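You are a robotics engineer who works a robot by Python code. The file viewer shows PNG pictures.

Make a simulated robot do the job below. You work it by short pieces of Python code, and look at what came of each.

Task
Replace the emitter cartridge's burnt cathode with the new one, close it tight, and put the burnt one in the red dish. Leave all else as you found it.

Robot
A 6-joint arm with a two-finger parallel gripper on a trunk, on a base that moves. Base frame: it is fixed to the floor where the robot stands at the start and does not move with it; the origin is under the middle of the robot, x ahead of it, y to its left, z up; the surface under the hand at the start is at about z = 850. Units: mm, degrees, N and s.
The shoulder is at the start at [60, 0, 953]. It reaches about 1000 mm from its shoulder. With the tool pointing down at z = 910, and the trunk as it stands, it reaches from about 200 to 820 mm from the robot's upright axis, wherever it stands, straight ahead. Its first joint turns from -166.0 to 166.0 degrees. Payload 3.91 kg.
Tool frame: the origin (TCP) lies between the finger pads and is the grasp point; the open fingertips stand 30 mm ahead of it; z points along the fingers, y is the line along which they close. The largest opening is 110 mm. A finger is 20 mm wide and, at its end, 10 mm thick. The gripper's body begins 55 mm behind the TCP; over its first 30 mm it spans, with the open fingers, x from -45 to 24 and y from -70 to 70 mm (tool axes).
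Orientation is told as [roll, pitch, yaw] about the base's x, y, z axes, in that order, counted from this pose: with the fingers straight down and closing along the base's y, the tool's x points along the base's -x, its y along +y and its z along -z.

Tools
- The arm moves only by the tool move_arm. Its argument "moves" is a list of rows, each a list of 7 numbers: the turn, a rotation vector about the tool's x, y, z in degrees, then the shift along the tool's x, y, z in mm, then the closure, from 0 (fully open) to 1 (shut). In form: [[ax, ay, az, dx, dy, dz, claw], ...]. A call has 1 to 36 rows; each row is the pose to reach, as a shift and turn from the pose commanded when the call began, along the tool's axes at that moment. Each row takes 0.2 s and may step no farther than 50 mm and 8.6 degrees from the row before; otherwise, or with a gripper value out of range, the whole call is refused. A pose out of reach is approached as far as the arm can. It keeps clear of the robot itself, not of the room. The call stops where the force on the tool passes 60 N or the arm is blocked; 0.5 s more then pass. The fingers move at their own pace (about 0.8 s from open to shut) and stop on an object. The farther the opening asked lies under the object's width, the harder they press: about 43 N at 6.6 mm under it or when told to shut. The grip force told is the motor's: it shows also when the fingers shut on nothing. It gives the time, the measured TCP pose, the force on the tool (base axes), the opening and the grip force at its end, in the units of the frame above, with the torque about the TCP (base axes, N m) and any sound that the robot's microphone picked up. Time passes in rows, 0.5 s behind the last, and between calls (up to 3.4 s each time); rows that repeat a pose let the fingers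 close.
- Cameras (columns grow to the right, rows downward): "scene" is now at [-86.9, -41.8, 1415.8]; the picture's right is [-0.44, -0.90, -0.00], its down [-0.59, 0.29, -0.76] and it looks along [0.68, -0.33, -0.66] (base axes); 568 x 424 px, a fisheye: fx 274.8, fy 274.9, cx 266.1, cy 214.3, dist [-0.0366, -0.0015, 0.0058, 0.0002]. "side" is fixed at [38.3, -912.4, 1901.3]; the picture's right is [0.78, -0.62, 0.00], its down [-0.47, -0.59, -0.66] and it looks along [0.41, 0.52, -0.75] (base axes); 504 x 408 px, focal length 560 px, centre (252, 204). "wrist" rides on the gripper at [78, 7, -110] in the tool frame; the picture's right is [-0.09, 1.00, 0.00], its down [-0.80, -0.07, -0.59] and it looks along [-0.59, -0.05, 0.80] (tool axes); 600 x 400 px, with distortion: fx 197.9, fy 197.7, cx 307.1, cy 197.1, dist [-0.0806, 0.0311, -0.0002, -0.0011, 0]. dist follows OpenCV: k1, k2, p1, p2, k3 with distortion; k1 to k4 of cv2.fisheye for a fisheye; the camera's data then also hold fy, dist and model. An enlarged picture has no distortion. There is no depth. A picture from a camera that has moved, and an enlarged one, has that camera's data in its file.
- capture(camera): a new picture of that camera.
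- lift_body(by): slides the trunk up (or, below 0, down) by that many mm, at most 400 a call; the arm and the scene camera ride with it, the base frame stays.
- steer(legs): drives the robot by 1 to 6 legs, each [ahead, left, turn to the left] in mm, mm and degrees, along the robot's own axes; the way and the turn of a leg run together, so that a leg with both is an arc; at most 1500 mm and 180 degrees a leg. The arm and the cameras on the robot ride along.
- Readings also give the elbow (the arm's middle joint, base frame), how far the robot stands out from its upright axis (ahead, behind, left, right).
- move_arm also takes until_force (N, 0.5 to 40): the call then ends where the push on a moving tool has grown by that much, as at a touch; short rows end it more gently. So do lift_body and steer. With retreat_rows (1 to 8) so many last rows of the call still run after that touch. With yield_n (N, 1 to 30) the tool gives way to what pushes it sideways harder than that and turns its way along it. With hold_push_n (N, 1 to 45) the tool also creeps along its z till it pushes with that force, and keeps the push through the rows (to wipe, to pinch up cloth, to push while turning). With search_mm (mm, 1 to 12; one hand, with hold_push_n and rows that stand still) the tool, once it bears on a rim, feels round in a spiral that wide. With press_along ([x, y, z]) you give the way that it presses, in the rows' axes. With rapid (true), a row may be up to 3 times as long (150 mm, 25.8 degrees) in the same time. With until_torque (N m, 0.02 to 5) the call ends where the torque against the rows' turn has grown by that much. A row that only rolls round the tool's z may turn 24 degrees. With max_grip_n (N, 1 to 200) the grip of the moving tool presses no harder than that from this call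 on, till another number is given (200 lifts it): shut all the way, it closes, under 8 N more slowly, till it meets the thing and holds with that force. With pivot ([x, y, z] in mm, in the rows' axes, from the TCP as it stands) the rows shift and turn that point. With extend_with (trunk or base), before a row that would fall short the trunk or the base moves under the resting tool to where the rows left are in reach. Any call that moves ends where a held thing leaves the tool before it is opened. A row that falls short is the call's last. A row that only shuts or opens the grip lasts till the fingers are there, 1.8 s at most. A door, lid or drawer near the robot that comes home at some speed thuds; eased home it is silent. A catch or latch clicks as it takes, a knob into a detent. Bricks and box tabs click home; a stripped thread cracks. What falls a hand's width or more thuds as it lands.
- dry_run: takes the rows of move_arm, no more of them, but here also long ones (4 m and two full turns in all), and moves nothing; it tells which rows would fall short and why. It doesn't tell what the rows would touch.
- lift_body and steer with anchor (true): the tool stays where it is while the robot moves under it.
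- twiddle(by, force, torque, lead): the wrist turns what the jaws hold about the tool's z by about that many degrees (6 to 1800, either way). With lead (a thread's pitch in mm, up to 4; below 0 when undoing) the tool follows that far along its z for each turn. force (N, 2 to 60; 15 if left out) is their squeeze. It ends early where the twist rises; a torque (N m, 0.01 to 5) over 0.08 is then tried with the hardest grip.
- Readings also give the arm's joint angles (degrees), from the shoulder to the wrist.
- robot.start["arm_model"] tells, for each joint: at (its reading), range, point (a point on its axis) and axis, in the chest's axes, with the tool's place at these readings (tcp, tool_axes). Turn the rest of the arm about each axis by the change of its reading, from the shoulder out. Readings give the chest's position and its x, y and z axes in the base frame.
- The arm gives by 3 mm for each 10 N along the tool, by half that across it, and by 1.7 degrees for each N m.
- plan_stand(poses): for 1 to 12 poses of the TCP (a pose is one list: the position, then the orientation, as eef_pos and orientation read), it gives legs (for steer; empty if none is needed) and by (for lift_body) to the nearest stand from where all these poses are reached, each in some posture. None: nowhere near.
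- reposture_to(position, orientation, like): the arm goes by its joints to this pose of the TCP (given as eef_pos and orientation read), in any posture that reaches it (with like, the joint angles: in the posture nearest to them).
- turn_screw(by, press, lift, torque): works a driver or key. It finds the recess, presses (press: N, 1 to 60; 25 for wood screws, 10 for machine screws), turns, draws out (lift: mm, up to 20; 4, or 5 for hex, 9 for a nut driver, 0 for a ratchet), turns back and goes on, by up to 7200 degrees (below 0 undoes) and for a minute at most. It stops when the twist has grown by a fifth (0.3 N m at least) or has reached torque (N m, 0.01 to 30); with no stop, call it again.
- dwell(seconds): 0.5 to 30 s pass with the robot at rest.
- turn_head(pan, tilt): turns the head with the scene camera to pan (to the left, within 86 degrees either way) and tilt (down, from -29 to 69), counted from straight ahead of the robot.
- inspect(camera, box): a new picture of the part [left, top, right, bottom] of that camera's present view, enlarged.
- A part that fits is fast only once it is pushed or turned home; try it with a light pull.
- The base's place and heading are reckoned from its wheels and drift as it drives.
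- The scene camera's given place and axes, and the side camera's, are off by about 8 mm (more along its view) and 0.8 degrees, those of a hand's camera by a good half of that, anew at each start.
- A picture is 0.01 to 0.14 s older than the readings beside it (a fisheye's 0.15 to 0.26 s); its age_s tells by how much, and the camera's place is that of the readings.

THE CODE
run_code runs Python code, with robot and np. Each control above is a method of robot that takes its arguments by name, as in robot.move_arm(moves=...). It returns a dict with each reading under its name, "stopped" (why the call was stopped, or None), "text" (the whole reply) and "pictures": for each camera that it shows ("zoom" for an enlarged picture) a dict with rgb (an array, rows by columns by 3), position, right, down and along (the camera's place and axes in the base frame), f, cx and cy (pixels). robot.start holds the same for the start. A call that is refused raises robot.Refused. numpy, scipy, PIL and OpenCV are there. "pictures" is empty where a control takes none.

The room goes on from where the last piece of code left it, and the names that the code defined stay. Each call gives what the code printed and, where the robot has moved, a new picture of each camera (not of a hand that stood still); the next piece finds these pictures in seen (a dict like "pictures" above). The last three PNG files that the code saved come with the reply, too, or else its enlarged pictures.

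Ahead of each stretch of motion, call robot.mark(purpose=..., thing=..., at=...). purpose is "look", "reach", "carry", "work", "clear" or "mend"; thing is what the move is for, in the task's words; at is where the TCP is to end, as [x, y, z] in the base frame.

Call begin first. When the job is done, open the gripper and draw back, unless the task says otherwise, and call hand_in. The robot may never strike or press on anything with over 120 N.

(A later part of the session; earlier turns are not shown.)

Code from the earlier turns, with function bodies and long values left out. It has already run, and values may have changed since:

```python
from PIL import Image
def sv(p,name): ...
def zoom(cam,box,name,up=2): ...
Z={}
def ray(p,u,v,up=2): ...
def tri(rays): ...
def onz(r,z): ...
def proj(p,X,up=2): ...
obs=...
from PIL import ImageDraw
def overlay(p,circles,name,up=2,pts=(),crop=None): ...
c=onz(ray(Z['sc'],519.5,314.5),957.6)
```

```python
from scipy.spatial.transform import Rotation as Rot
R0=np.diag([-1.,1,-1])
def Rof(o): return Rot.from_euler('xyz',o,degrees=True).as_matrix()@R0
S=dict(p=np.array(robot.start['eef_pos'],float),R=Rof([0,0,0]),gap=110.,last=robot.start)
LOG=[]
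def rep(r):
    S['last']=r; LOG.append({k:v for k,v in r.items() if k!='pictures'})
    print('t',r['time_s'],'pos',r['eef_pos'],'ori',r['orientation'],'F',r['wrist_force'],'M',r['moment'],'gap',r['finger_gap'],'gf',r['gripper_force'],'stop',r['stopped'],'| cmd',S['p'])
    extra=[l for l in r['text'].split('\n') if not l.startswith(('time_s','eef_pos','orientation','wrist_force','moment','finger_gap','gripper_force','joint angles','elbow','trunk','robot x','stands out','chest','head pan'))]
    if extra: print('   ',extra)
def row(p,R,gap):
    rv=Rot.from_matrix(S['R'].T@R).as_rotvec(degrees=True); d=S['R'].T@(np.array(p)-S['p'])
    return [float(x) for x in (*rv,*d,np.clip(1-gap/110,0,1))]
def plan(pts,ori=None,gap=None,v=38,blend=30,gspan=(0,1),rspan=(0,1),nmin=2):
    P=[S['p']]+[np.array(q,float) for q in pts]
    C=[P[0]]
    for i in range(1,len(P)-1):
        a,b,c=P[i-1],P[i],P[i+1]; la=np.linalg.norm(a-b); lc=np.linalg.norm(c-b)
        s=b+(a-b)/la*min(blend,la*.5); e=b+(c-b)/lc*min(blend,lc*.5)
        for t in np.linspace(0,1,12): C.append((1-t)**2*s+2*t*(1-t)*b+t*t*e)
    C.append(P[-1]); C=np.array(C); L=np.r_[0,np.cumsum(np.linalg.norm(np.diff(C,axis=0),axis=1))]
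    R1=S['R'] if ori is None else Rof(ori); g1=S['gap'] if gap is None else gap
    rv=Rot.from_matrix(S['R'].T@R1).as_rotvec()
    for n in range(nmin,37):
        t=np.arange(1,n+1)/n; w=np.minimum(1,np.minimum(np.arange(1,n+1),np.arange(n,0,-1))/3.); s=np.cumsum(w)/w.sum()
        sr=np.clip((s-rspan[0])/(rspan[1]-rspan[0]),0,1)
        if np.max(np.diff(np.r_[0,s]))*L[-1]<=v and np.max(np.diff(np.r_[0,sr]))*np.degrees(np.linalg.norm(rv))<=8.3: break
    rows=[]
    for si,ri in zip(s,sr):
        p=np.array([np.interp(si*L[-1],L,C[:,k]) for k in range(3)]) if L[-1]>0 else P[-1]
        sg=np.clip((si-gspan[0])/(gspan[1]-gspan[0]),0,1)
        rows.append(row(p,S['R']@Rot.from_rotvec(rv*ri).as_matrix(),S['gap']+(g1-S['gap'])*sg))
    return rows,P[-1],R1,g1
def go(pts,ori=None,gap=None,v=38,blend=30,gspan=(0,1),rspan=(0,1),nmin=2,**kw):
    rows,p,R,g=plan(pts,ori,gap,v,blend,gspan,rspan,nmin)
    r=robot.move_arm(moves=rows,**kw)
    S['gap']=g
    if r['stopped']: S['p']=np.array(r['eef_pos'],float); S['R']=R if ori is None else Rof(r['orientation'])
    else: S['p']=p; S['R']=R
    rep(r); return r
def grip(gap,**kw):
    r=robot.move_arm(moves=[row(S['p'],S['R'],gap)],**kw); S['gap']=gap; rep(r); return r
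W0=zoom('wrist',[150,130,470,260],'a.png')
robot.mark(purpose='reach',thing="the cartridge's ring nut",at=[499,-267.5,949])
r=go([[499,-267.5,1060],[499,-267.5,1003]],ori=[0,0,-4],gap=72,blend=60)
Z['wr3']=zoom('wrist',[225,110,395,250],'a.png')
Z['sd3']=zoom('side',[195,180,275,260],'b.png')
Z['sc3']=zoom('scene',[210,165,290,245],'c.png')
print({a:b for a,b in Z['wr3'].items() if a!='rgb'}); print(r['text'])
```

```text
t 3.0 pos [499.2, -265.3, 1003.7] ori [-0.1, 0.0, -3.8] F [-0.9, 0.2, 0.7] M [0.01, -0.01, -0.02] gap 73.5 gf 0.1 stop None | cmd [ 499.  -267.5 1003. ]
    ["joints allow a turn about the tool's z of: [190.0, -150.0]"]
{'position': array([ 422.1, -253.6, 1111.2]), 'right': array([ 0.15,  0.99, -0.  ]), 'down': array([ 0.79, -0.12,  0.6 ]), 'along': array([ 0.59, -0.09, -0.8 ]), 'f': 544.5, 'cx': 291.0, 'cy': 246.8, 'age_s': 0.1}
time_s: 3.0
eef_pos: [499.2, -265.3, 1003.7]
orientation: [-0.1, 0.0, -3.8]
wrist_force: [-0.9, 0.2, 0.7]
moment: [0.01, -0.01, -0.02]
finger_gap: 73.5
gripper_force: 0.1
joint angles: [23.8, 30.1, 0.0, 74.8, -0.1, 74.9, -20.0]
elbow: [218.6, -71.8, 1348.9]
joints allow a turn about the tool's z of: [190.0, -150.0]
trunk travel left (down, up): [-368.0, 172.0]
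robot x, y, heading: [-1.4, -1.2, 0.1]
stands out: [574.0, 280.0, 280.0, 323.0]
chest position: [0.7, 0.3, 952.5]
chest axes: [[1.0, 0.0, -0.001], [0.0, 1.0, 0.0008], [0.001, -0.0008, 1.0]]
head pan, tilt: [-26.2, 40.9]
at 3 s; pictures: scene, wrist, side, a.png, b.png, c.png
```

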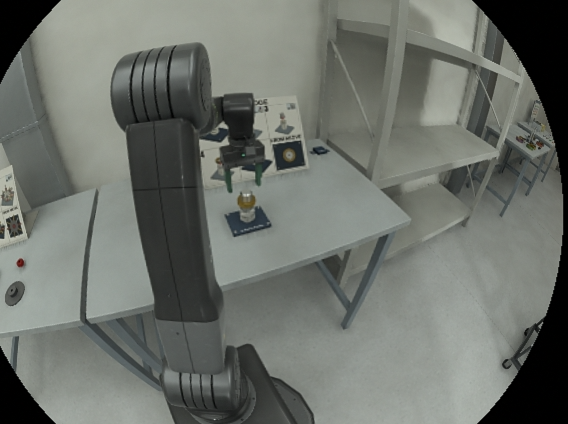

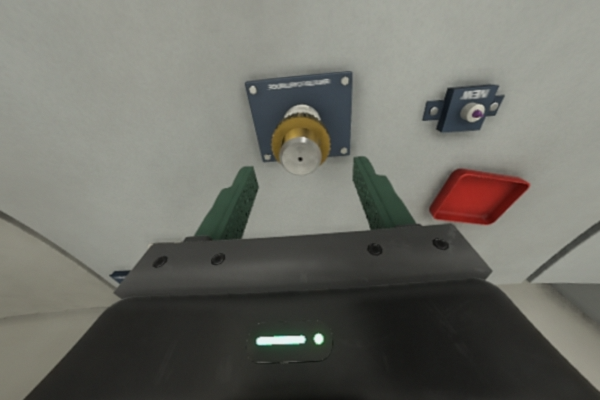

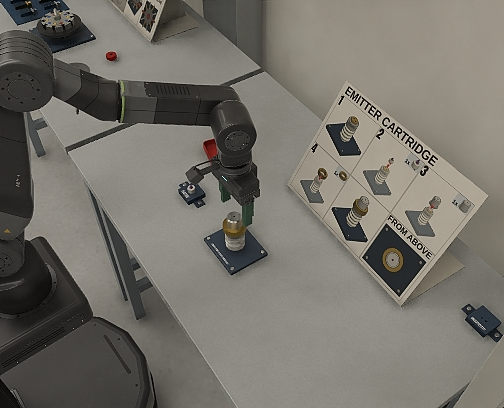

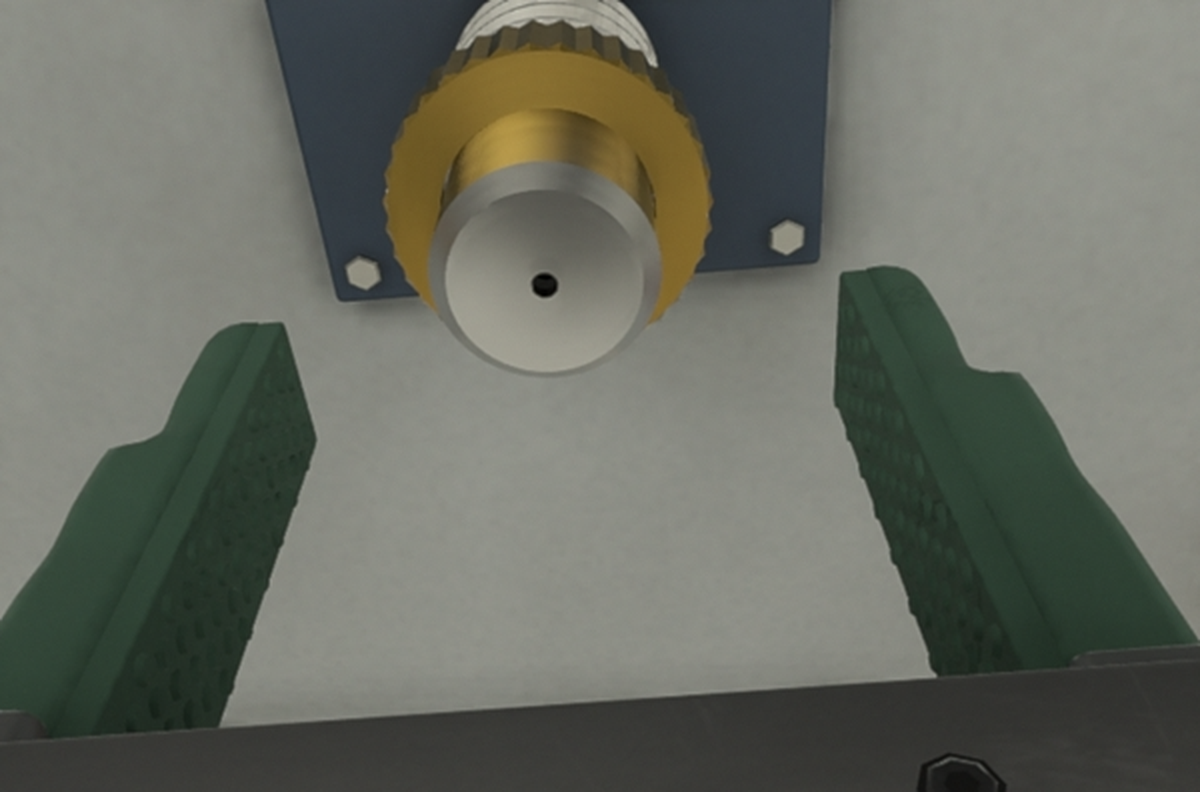

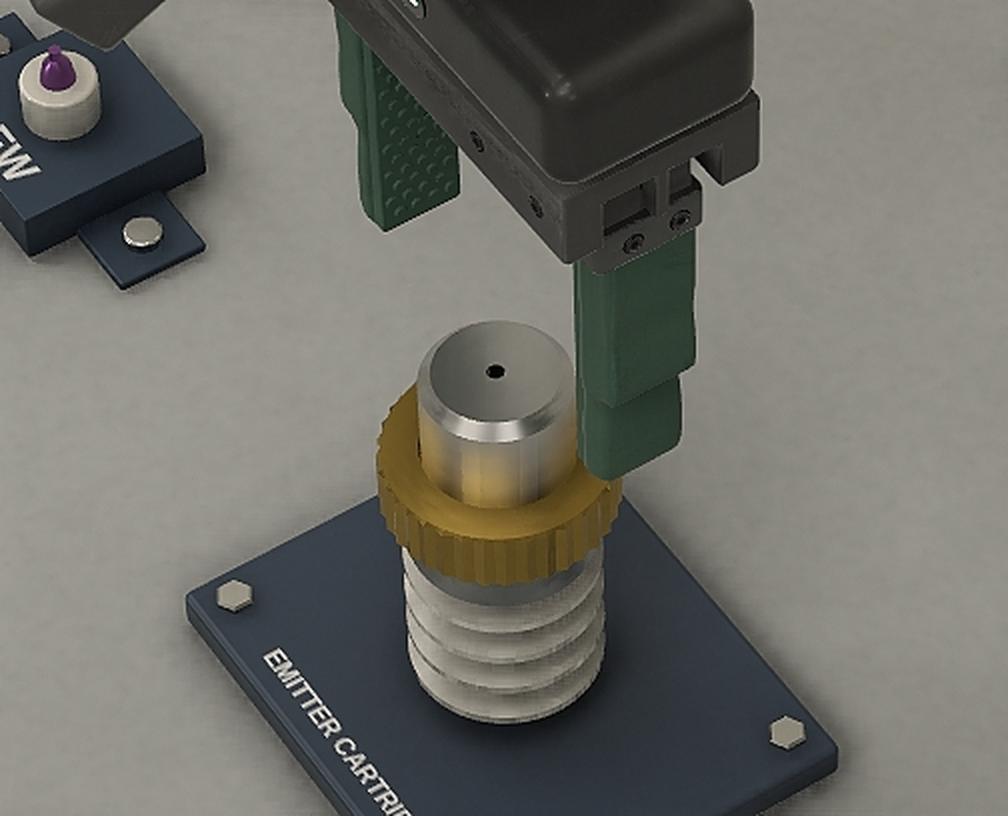

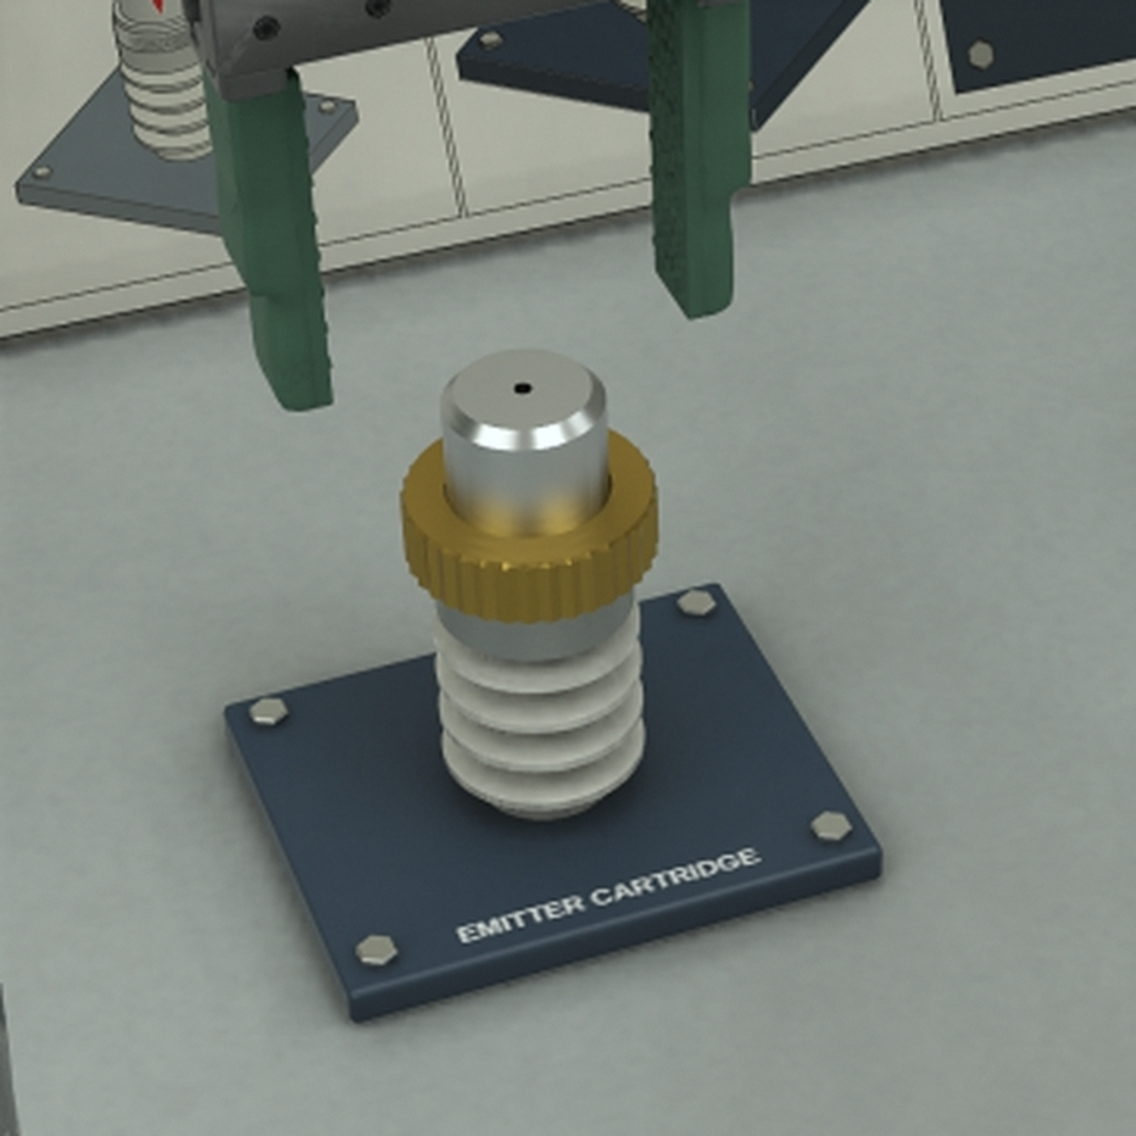

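```python
Z['wr3b']=zoom('wrist',[235,60,365,180],'a.png')
Z['wr3c']=zoom('wrist',[415,75,515,140],'b.png')
Z['sd3c']=zoom('side',[165,165,225,220],'c.png')
```

```text
at 3 s; pictures: a.png, b.png, c.png
```

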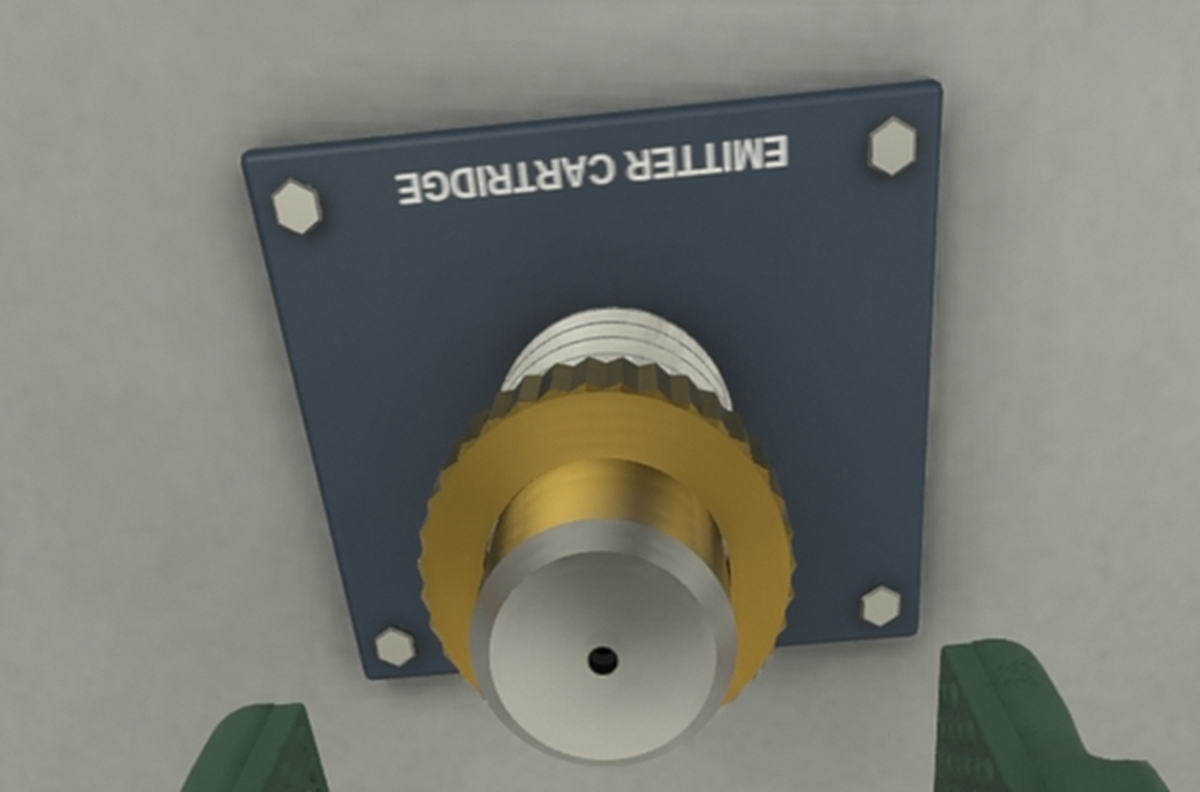

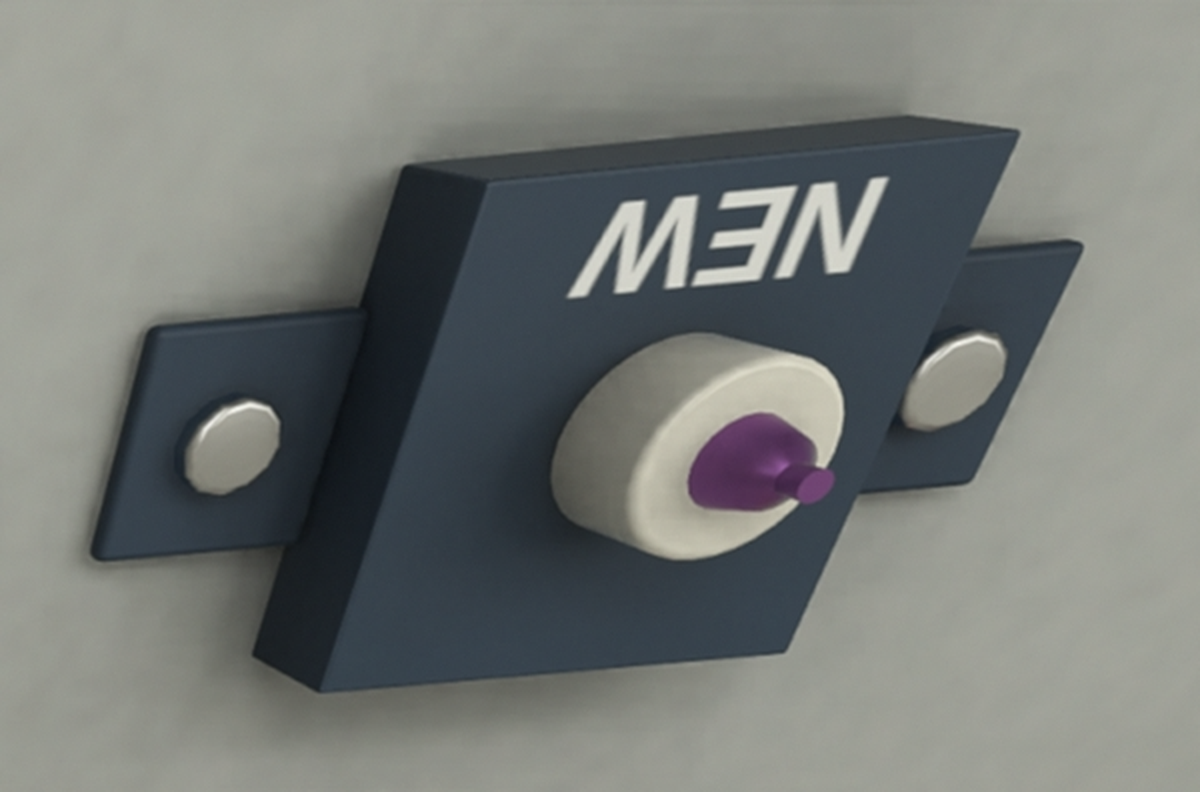

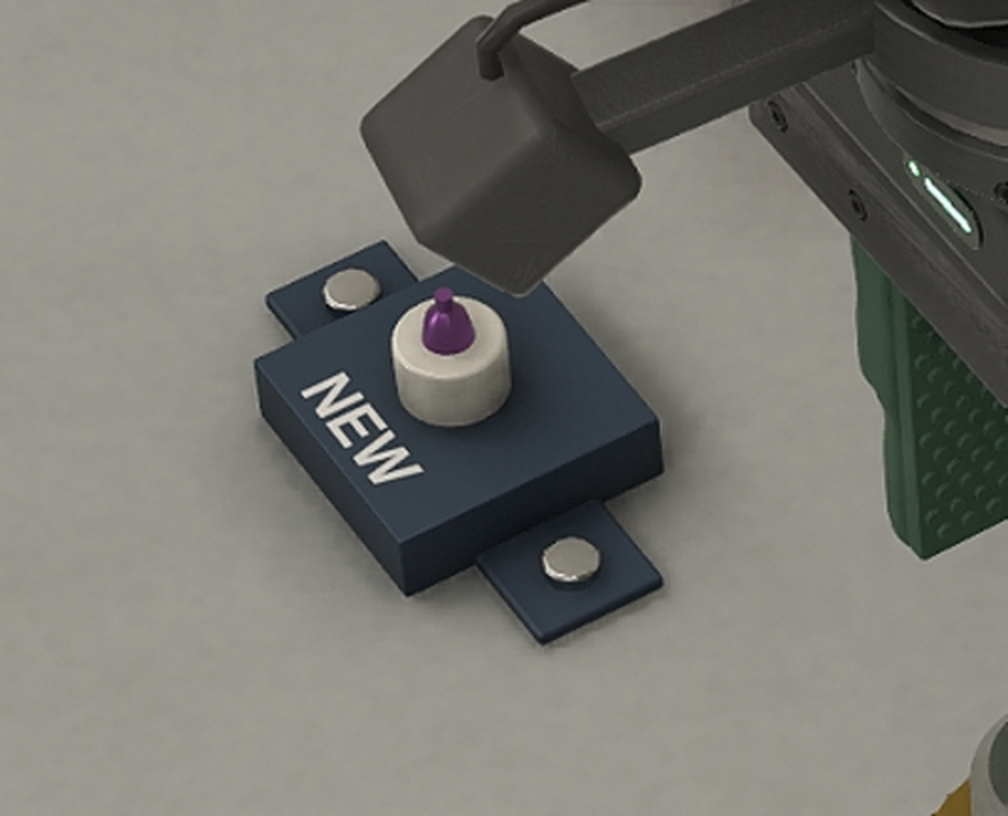

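```python
from scipy.optimize import least_squares
ST={'sc':('scene',0),'sc2':('scene',0),'sc3':('scene',1),'wr':('wrist',0),'wr2':('wrist',0),'wr3':('wrist',1),'wr3b':('wrist',1),'wr3c':('wrist',1),'sd':('side',0),'sd2':('side',0),'sd3':('side',0),'sd3c':('side',0)}
OB=[]
for n,o in obs.items():
    for k,uv in o.items(): OB.append((k,n,uv))
def add(k,**kw):
    for n,uv in kw.items(): OB.append((k,n,uv))
add('sc3',hole=(522.5,388),A=(377,949),B=(832,824),C=(697,601),D=(269,710),f1Ln=(333,403),f1Rn=(691,319),f1Rf=(657,269))
add('sd3',f1Ln=(386,232),f1Lf=(460,194))
add('wr3',f1Ln=(841,273),f1Lf=(835,400),f1Rn=(283,323),f1Rf=(316,440))
add('wr3b',hole=(603,660.5),A=(892.5,146.5),B=(296.5,207),C=(394.5,647),D=(881,606))
add('wr3c',s1=(233,446),s2=(954,381),h1=(489,182),h2=(1020,129),h3=(786,652),h4=(321,692),tip=(815,485),h1b=(405,166))
add('sd3c',s1=(571,557),s2=(351,288),h1=(400,542),h2=(255,361),h4=(659,418),tip=(443,294),h1b=(407,596))
add('sd2',h3=(510,240))
add('sc2',s1=(525,581),h4=(430,484),h1=(475,657),h1b=(489,709))
add('wr2',s2=(713,291))
add('wr',f0Ln=(1079,101),f0Lf=(1049,321))
TCP={0:(robot.start['eef_pos'],robot.start['orientation'],110.),1:([499.2,-265.3,1003.7],[-0.1,0,-3.8],73.5)}
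def adj(p,e):
    Rm=np.array([p['right'],p['down'],p['along']]).T
    q=dict(p); q['position']=p['position']+Rm@e[:3]; R2=Rm@Rot.from_rotvec(e[3:],degrees=True).as_matrix()
    q['right'],q['down'],q['along']=R2.T; return q
def BA(verbose=True):
    V={}
    for c in('scene','side','wrist'): V['m',c]=np.zeros(6)
    for s in set(ST.values()): V['s',s]=np.zeros(6)
    for t in TCP: V['t',t]=np.zeros(7)
    V['cart']=np.array([499,-267.5,854,-4,42,52,957.6]); V['hold']=np.array([513,-67,857,-4,25,25,37,849,885,843.]); V['fw']=np.array([10.])
    def pt(V,n):
        c=V['cart'];h=V['hold']
        rz=lambda a:Rot.from_euler('z',a,degrees=True).as_matrix()
        if n in 'ABCD':
            sx,sy={'A':(-1,1),'B':(-1,-1),'C':(1,-1),'D':(1,1)}[n]; return c[:3]+rz(c[3])@[sx*c[4],sy*c[5],0]
        if n=='hole': return np.array([c[0],c[1],c[6]])
        if n in('h1','h2','h3','h4','h1b'):
            sx,sy={'1':(-1,-1),'2':(-1,1),'3':(1,1),'4':(1,-1)}[n[1]]; return h[:3]+rz(h[3])@[sx*h[4],sy*h[5],(h[9]-h[2])*(n=='h1b')]
        if n in('s1','s2'): return h[:3]+rz(h[3])@[0,h[6]*(1 if n=='s2' else -1),h[7]-h[2]]
        if n[0]=='f':
            t=int(n[1:-2]); p,o,g=TCP[t]; e=V['t',t]
            return np.array(p)+e[:3]+Rof(np.array(o)+e[3:6])@[V['fw'][0]*(1 if n[-1]=='n' else -1),(g+e[6])/2*(1 if n[-2]=='L' else -1),30]
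        return V['p',n]
    for k,n,uv in OB:
        try: pt(V,n)
        except KeyError: V['p',n]=tri([ray(Z[k2],*u2) for k2,n2,u2 in OB if n2==n])[0]
    keys=list(V); x0=np.concatenate([V[k] for k in keys]); idx=np.cumsum([0]+[len(V[k]) for k in keys])
    un=lambda x:{k:x[idx[i]:idx[i+1]] for i,k in enumerate(keys)}
    def res(x):
        V=un(x); C={k:adj({a:b for a,b in Z[k].items() if a!='rgb'},V['m',s[0]]+V['s',s]) for k,s in ST.items()}; P={n:pt(V,n) for n in {o[1] for o in OB}}
        r=[(proj(C[k],P[n])-uv)/(2.0 if n[0]=='f' else 1.0) for k,n,uv in OB]
        for c,s in(('scene',1),('side',1),('wrist',.55)): r.append(V['m',c]/(s*np.array([5,5,8,.5,.5,.5])))
        for s in set(ST.values()): r.append(V['s',s]/np.array([.7,.7,.7,.12,.12,.12]))
        for t in TCP: r.append(V['t',t]/np.array([.7,.7,.7,.15,.15,.15,.7]))
        return np.concatenate(r)
    so=least_squares(res,x0); V=un(so.x)
    if verbose:
        for k in keys: print(k,V[k])
        print('rms',np.sqrt(np.mean(so.fun[:2*len(OB)]**2)),[(OB[i][:2],so.fun[2*i:2*i+2]) for i in range(len(OB)) if np.abs(so.fun[2*i:2*i+2]).max()>2])
    return V
V=BA()
```

```text
('m', 'scene') [ 5.93  1.7  -2.33  0.26 -0.17 -0.08]
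('m', 'side') [ 0.24 -1.95 16.53  0.02 -0.29 -0.08]
('m', 'wrist') [1.   0.31 5.77 0.29 0.12 0.42]
('s', ('wrist', 1)) [ 0.72 -0.02  0.17  0.03  0.04  0.08]
('s', ('wrist', 0)) [-0.65  0.04 -0.02  0.02 -0.02  0.  ]
('s', ('side', 0)) [ 0.   -0.04  0.13  0.   -0.02 -0.  ]
('s', ('scene', 1)) [-0.   -0.04  0.06  0.   -0.    0.01]
('s', ('scene', 0)) [ 0.12  0.07 -0.08  0.01 -0.01 -0.02]
('t', 0) [-0.2   0.54 -0.19  0.    0.02  0.    0.27]
('t', 1) [ 0.06 -0.58  0.38 -0.   -0.02 -0.03  1.26]
cart [ 491.6  -267.57  863.6    -4.11   40.9    50.83  965.33]
hold [   505.88    -69.      865.68     -4.11     24.67     24.64     36.9
    857.49 -52029.93    852.31]
fw [9.48]
('p', 'tip') [506.6  -67.42 886.83]
rms 0.5247927745189787 []
at 3 s; pictures: none, as the robot has not moved
```

```python
for n in('f1Ln','f1Lf','f1Rn','f1Rf','hole'):
    R={k:ray(Z[k],*uv) for k,m,uv in OB if m==n and k not in('sc','wr')}
    ks=list(R)
    for i in range(len(ks)):
        for j in range(i): print(n,ks[i],ks[j],tri([R[ks[i]],R[ks[j]]]))
p,o,g=TCP[1]
for sx in(1,-1):
    for sy in(1,-1): print(sx,sy,np.array(p)+Rof(o)@[10*sx,sy*g/2,30])
print(tri([ray(Z['wr'],615,624.5),ray(Z['wr3b'],603,660.5)]))
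```

```text
f1Ln sd3 sc3 (array([ 499.48, -227.35,  966.17]), [0.9, 0.9])
f1Ln wr3 sc3 (array([ 494.42, -226.74,  969.65]), [1.8, 1.8])
f1Ln wr3 sd3 (array([ 497.99, -226.92,  963.63]), [1.7, 1.7])
f1Lf wr3 sd3 (array([ 518.28, -228.24,  964.19]), [0.6, 0.6])
f1Rn wr3 sc3 (array([ 487.77, -303.3 ,  972.48]), [3.7, 3.7])
f1Rf wr3 sc3 (array([ 508.83, -305.35,  970.82]), [3.6, 3.6])
hole sc3 sd (array([ 498.75, -267.38,  957.22]), [1.1, 1.1])
hole wr3b sd (array([ 494.62, -270.79,  960.3 ]), [1.5, 1.5])
hole wr3b sc3 (array([ 494.18, -268.02,  960.75]), [2.9, 2.9])
1 1 [ 491.65 -228.02  973.64]
1 -1 [ 486.78 -301.36  973.76]
-1 1 [ 511.61 -229.35  973.64]
-1 -1 [ 506.74 -302.68  973.76]
(array([ 485.9 , -268.77,  975.07]), [0.3, 0.3])
at 3 s; pictures: none, as the robot has not moved
```

```python
S['p']=np.array([499.2,-265.3,1003.7])
robot.mark(purpose='reach',thing="the cartridge's ring nut",at=[491.4,-267.2,956.5])
r=go([[491.4,-267.2,985],[491.4,-267.2,956.5]],v=18,blend=15)
Z['wr4']=zoom('wrist',[225,110,395,250],'a.png')
Z['sd4']=zoom('side',[195,195,275,275],'b.png')
Z['sc4']=zoom('scene',[210,165,290,245],'c.png')
```

```text
t 4.3 pos [492.6, -267.9, 955.6] ori [-0.1, 0.1, -3.8] F [0.6, 0.4, 0.2] M [0.0, -0.01, 0.0] gap 73.5 gf 0.1 stop None | cmd [ 491.4 -267.2  956.5]
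    ["joints allow a turn about the tool's z of: [190.0, -150.0]"]
at 4 s; pictures: scene, wrist, side, a.png, b.png, c.png
```

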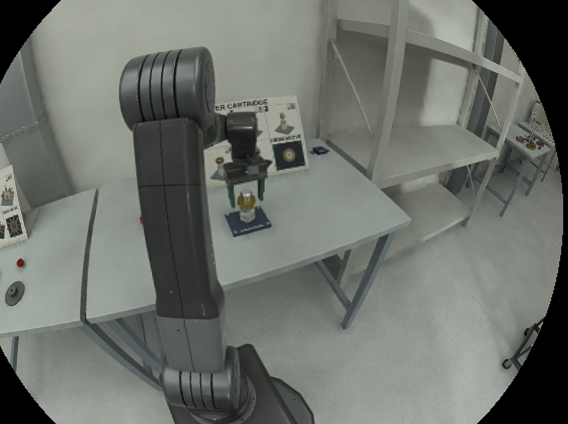

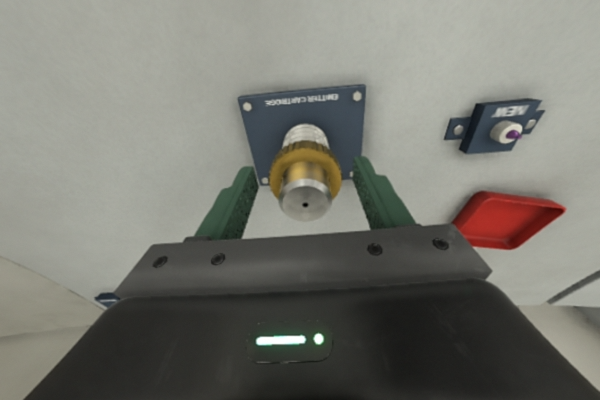

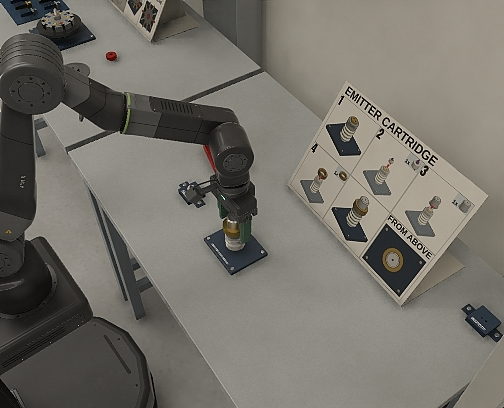

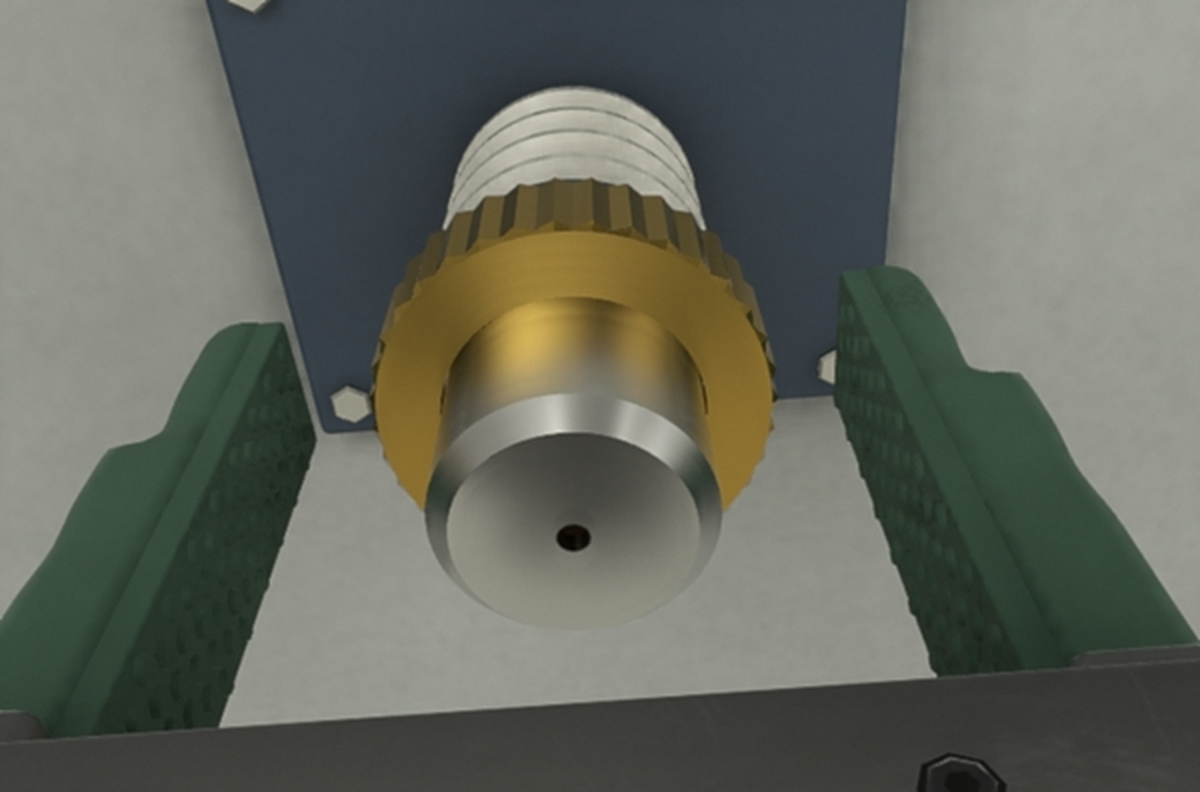

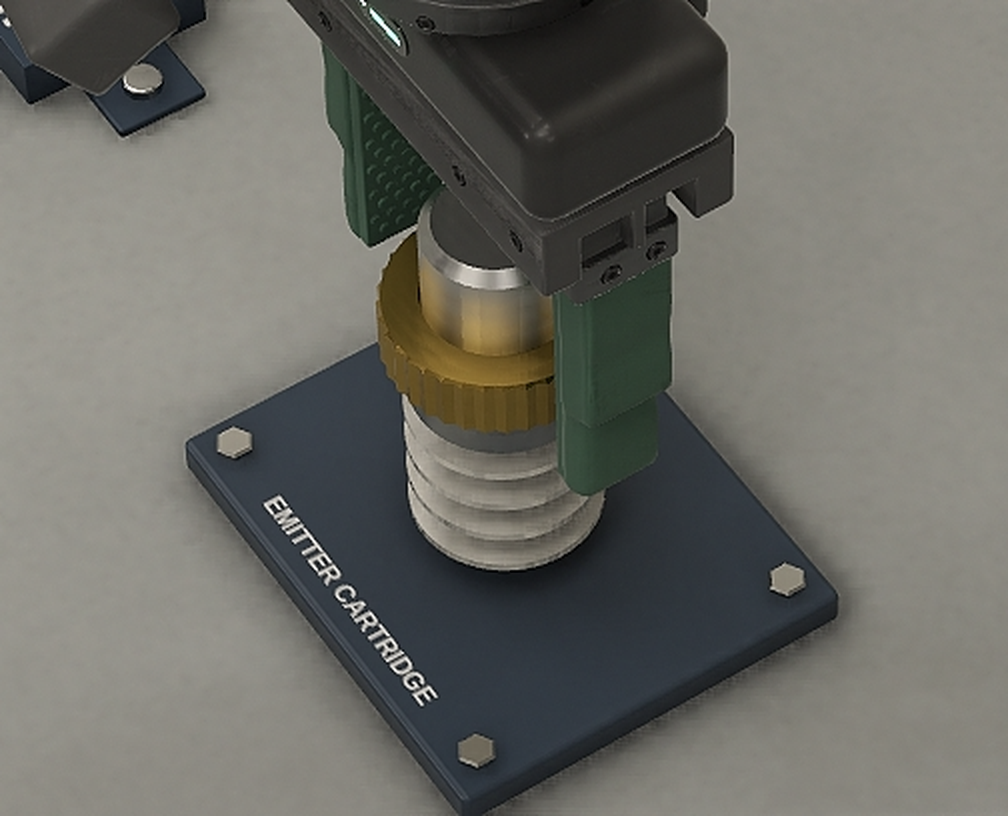

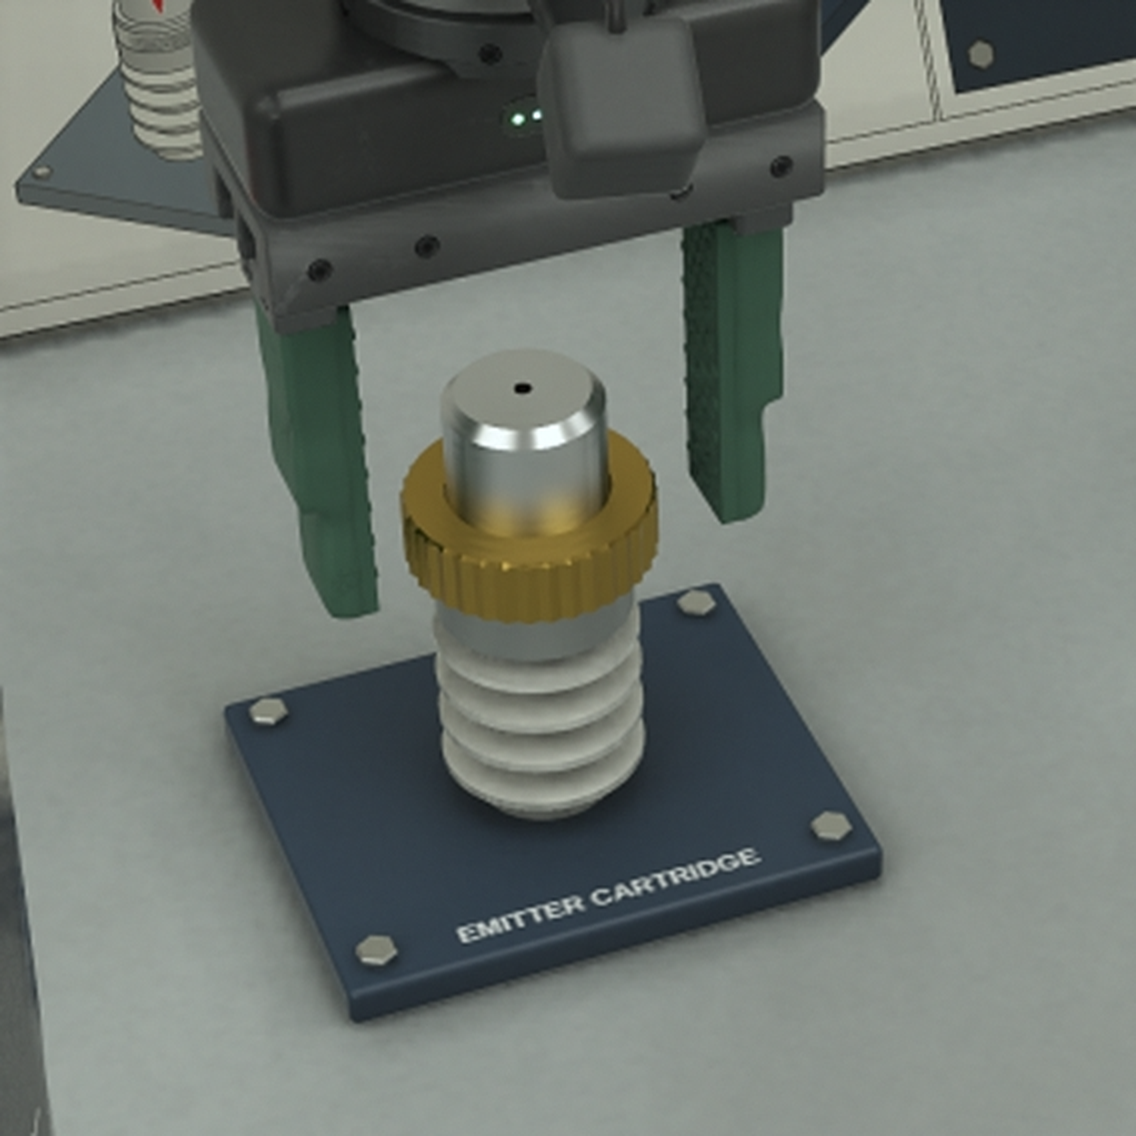

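```python
ST.update(wr4=('wrist',2),sd4=('side',0),sc4=('scene',1))
TCP[2]=([492.6,-267.9,955.6],[-0.1,0.1,-3.8],73.5)
add('wr4',hole=(573.5,537.5),C=(351,404),f2Ln=(841,273),f2Lf=(835,400),f2Rn=(283,323),f2Rf=(316,440))
add('sd4',f2Ln=(369,247))
add('sc4',f2Ln=(378,610),f2Rn=(724,523),f2Rf=(691,473),hole=(522.5,388))
V=BA()
print(Z['wr4']['position'],Z['sc4']['position'],Z['sc3']['position'])
print('tcp',np.array(TCP[2][0])+V['t',2][:3])
```

```text
('m', 'scene') [ 5.59  1.7  -1.34  0.25 -0.2  -0.1 ]
('m', 'side') [ 0.99 -2.02 17.63  0.02 -0.31 -0.09]
('m', 'wrist') [1.02 0.49 6.61 0.25 0.13 0.39]
('s', ('wrist', 1)) [ 1.08 -0.09  0.14  0.05  0.05  0.09]
('s', ('wrist', 0)) [-0.47 -0.12 -0.03  0.04 -0.01  0.01]
('s', ('side', 0)) [ 0.02 -0.04  0.14  0.   -0.02 -0.01]
('s', ('scene', 1)) [-0.   -0.05  0.1   0.   -0.01  0.  ]
('s', ('wrist', 2)) [-0.55  0.24  0.05 -0.04 -0.02 -0.02]
('s', ('scene', 0)) [ 0.11  0.08 -0.11  0.01 -0.01 -0.01]
('t', 0) [ 0.04  0.54 -0.22  0.    0.02 -0.    0.27]
('t', 1) [ 0.6  -0.2  -0.    0.   -0.03 -0.03  1.14]
('t', 2) [-0.82 -0.37  0.43  0.    0.01  0.01  1.28]
cart [ 492.27 -267.2   863.08   -4.08   40.88   50.82  964.77]
hold [  506.46   -68.66   865.19    -4.08    24.66    24.64    36.9    857.01
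 13485.15   851.82]
fw [9.5]
('p', 'tip') [507.14 -67.16 886.42]
rms 0.5299167531542776 []
[ 414.2 -254.6 1063.4] [ -85.9  -41.9 1415.9] [ -85.8  -41.8 1415.9]
tcp [ 491.78 -268.27  956.03]
at 4 s; pictures: none, as the robot has not moved
```

```python
S['p']=np.array([491.8,-268.2,956.1])
tp=np.array([492.2,-267.3,956.3])
r=robot.move_arm(moves=[row(tp,S['R'],62),row(tp,S['R'],0)]); S['p']=tp; S['gap']=0; rep(r)
Z['wr5']=zoom('wrist',[225,110,395,250],'a.png')
Z['sc5']=zoom('scene',[210,165,290,245],'c.png')
```

```text
t 5.8 pos [492.9, -267.3, 954.1] ori [-0.1, 0.1, -3.8] F [-0.5, 1.4, -1.0] M [-0.04, -0.04, -0.02] gap 52.4 gf 43.3 stop None | cmd [ 492.2 -267.3  956.3]
    ["joints allow a turn about the tool's z of: [190.0, -150.0]"]
at 6 s; pictures: scene, wrist, side, a.png, c.png
```

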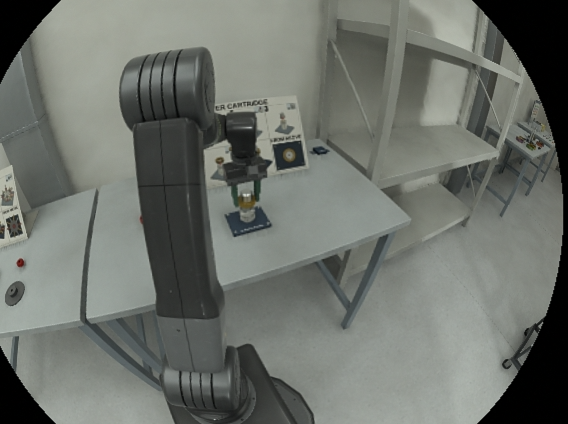

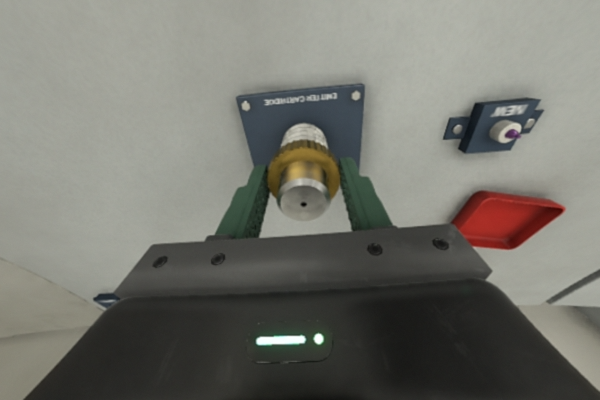

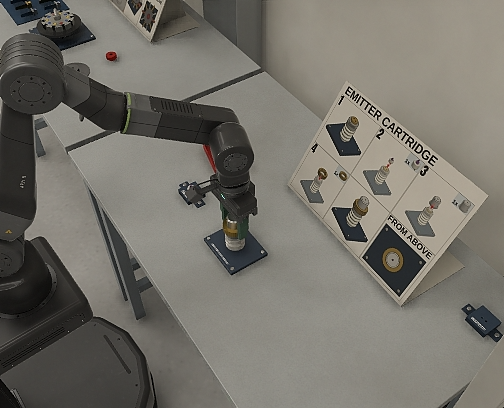

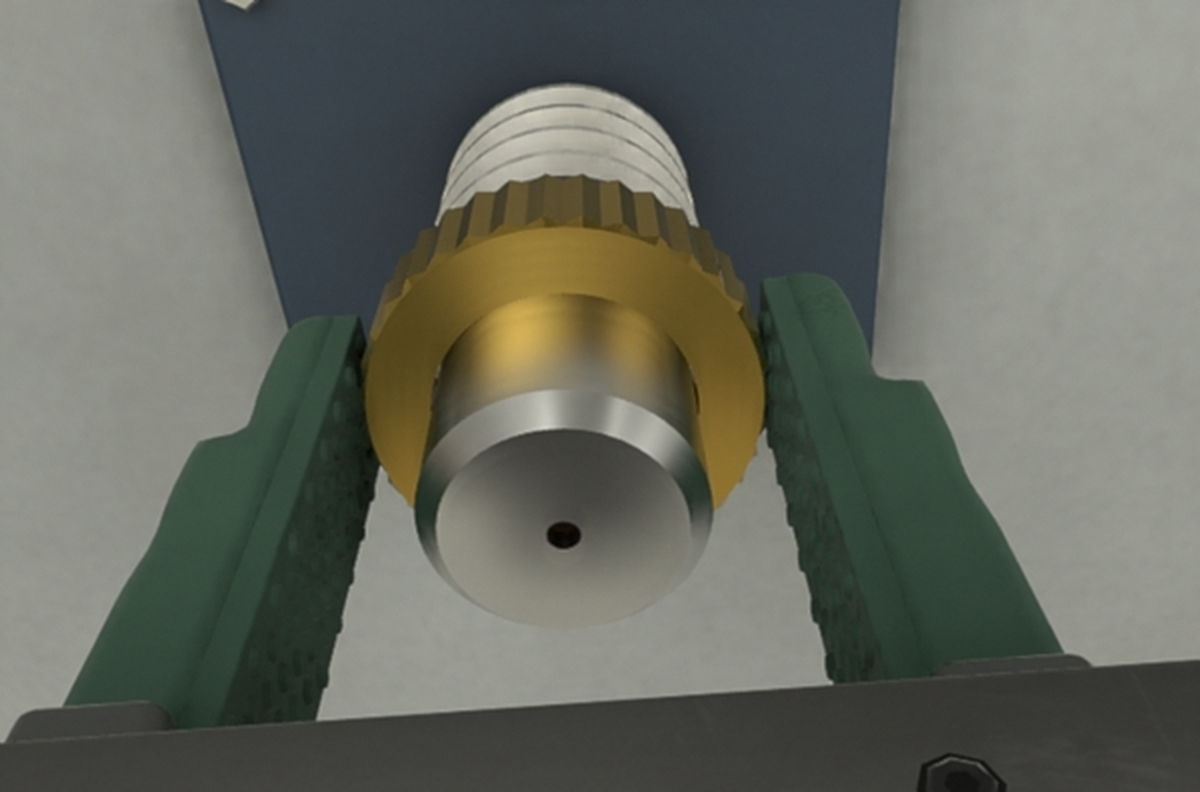

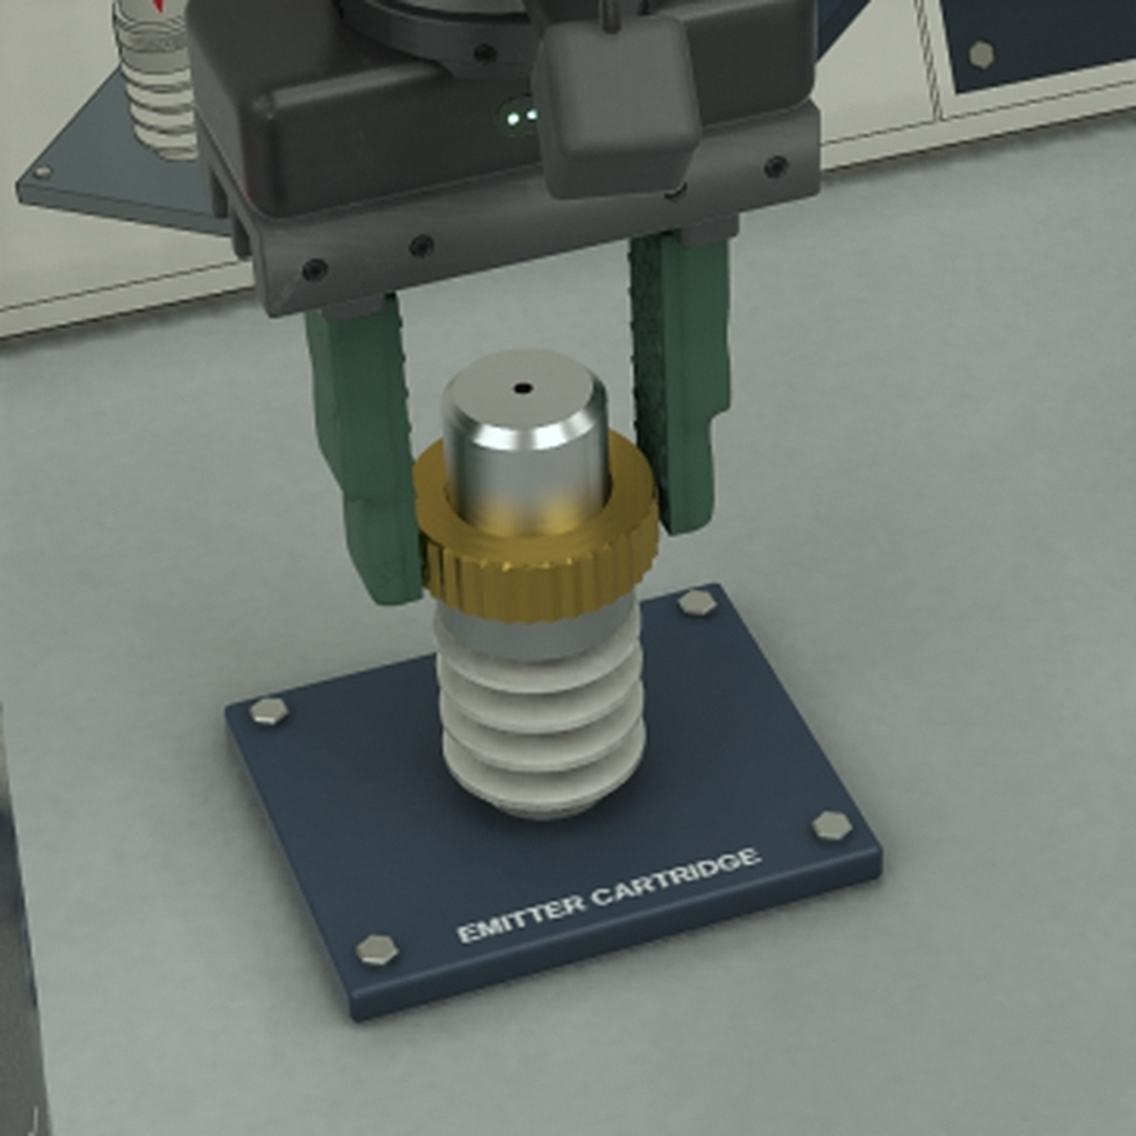

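```python
robot.mark(purpose='work',thing="the cartridge's ring nut (undo it)",at=[492.2,-267.3,962])
r=go([S['p']],ori=[0,0,-1],nmin=2)
Z['wr6']=zoom('wrist',[225,110,395,250],'a.png')
```

```text
t 6.5 pos [492.9, -267.3, 954.1] ori [0.0, 0.2, -1.5] F [2.5, -0.2, -0.5] M [0.0, -0.04, -0.3] gap 52.4 gf 43.0 stop None | cmd [ 492.2 -267.3  956.3]
    ["joints allow a turn about the tool's z of: [190.0, -150.0]"]
at 6 s; pictures: scene, wrist, side, a.png
```

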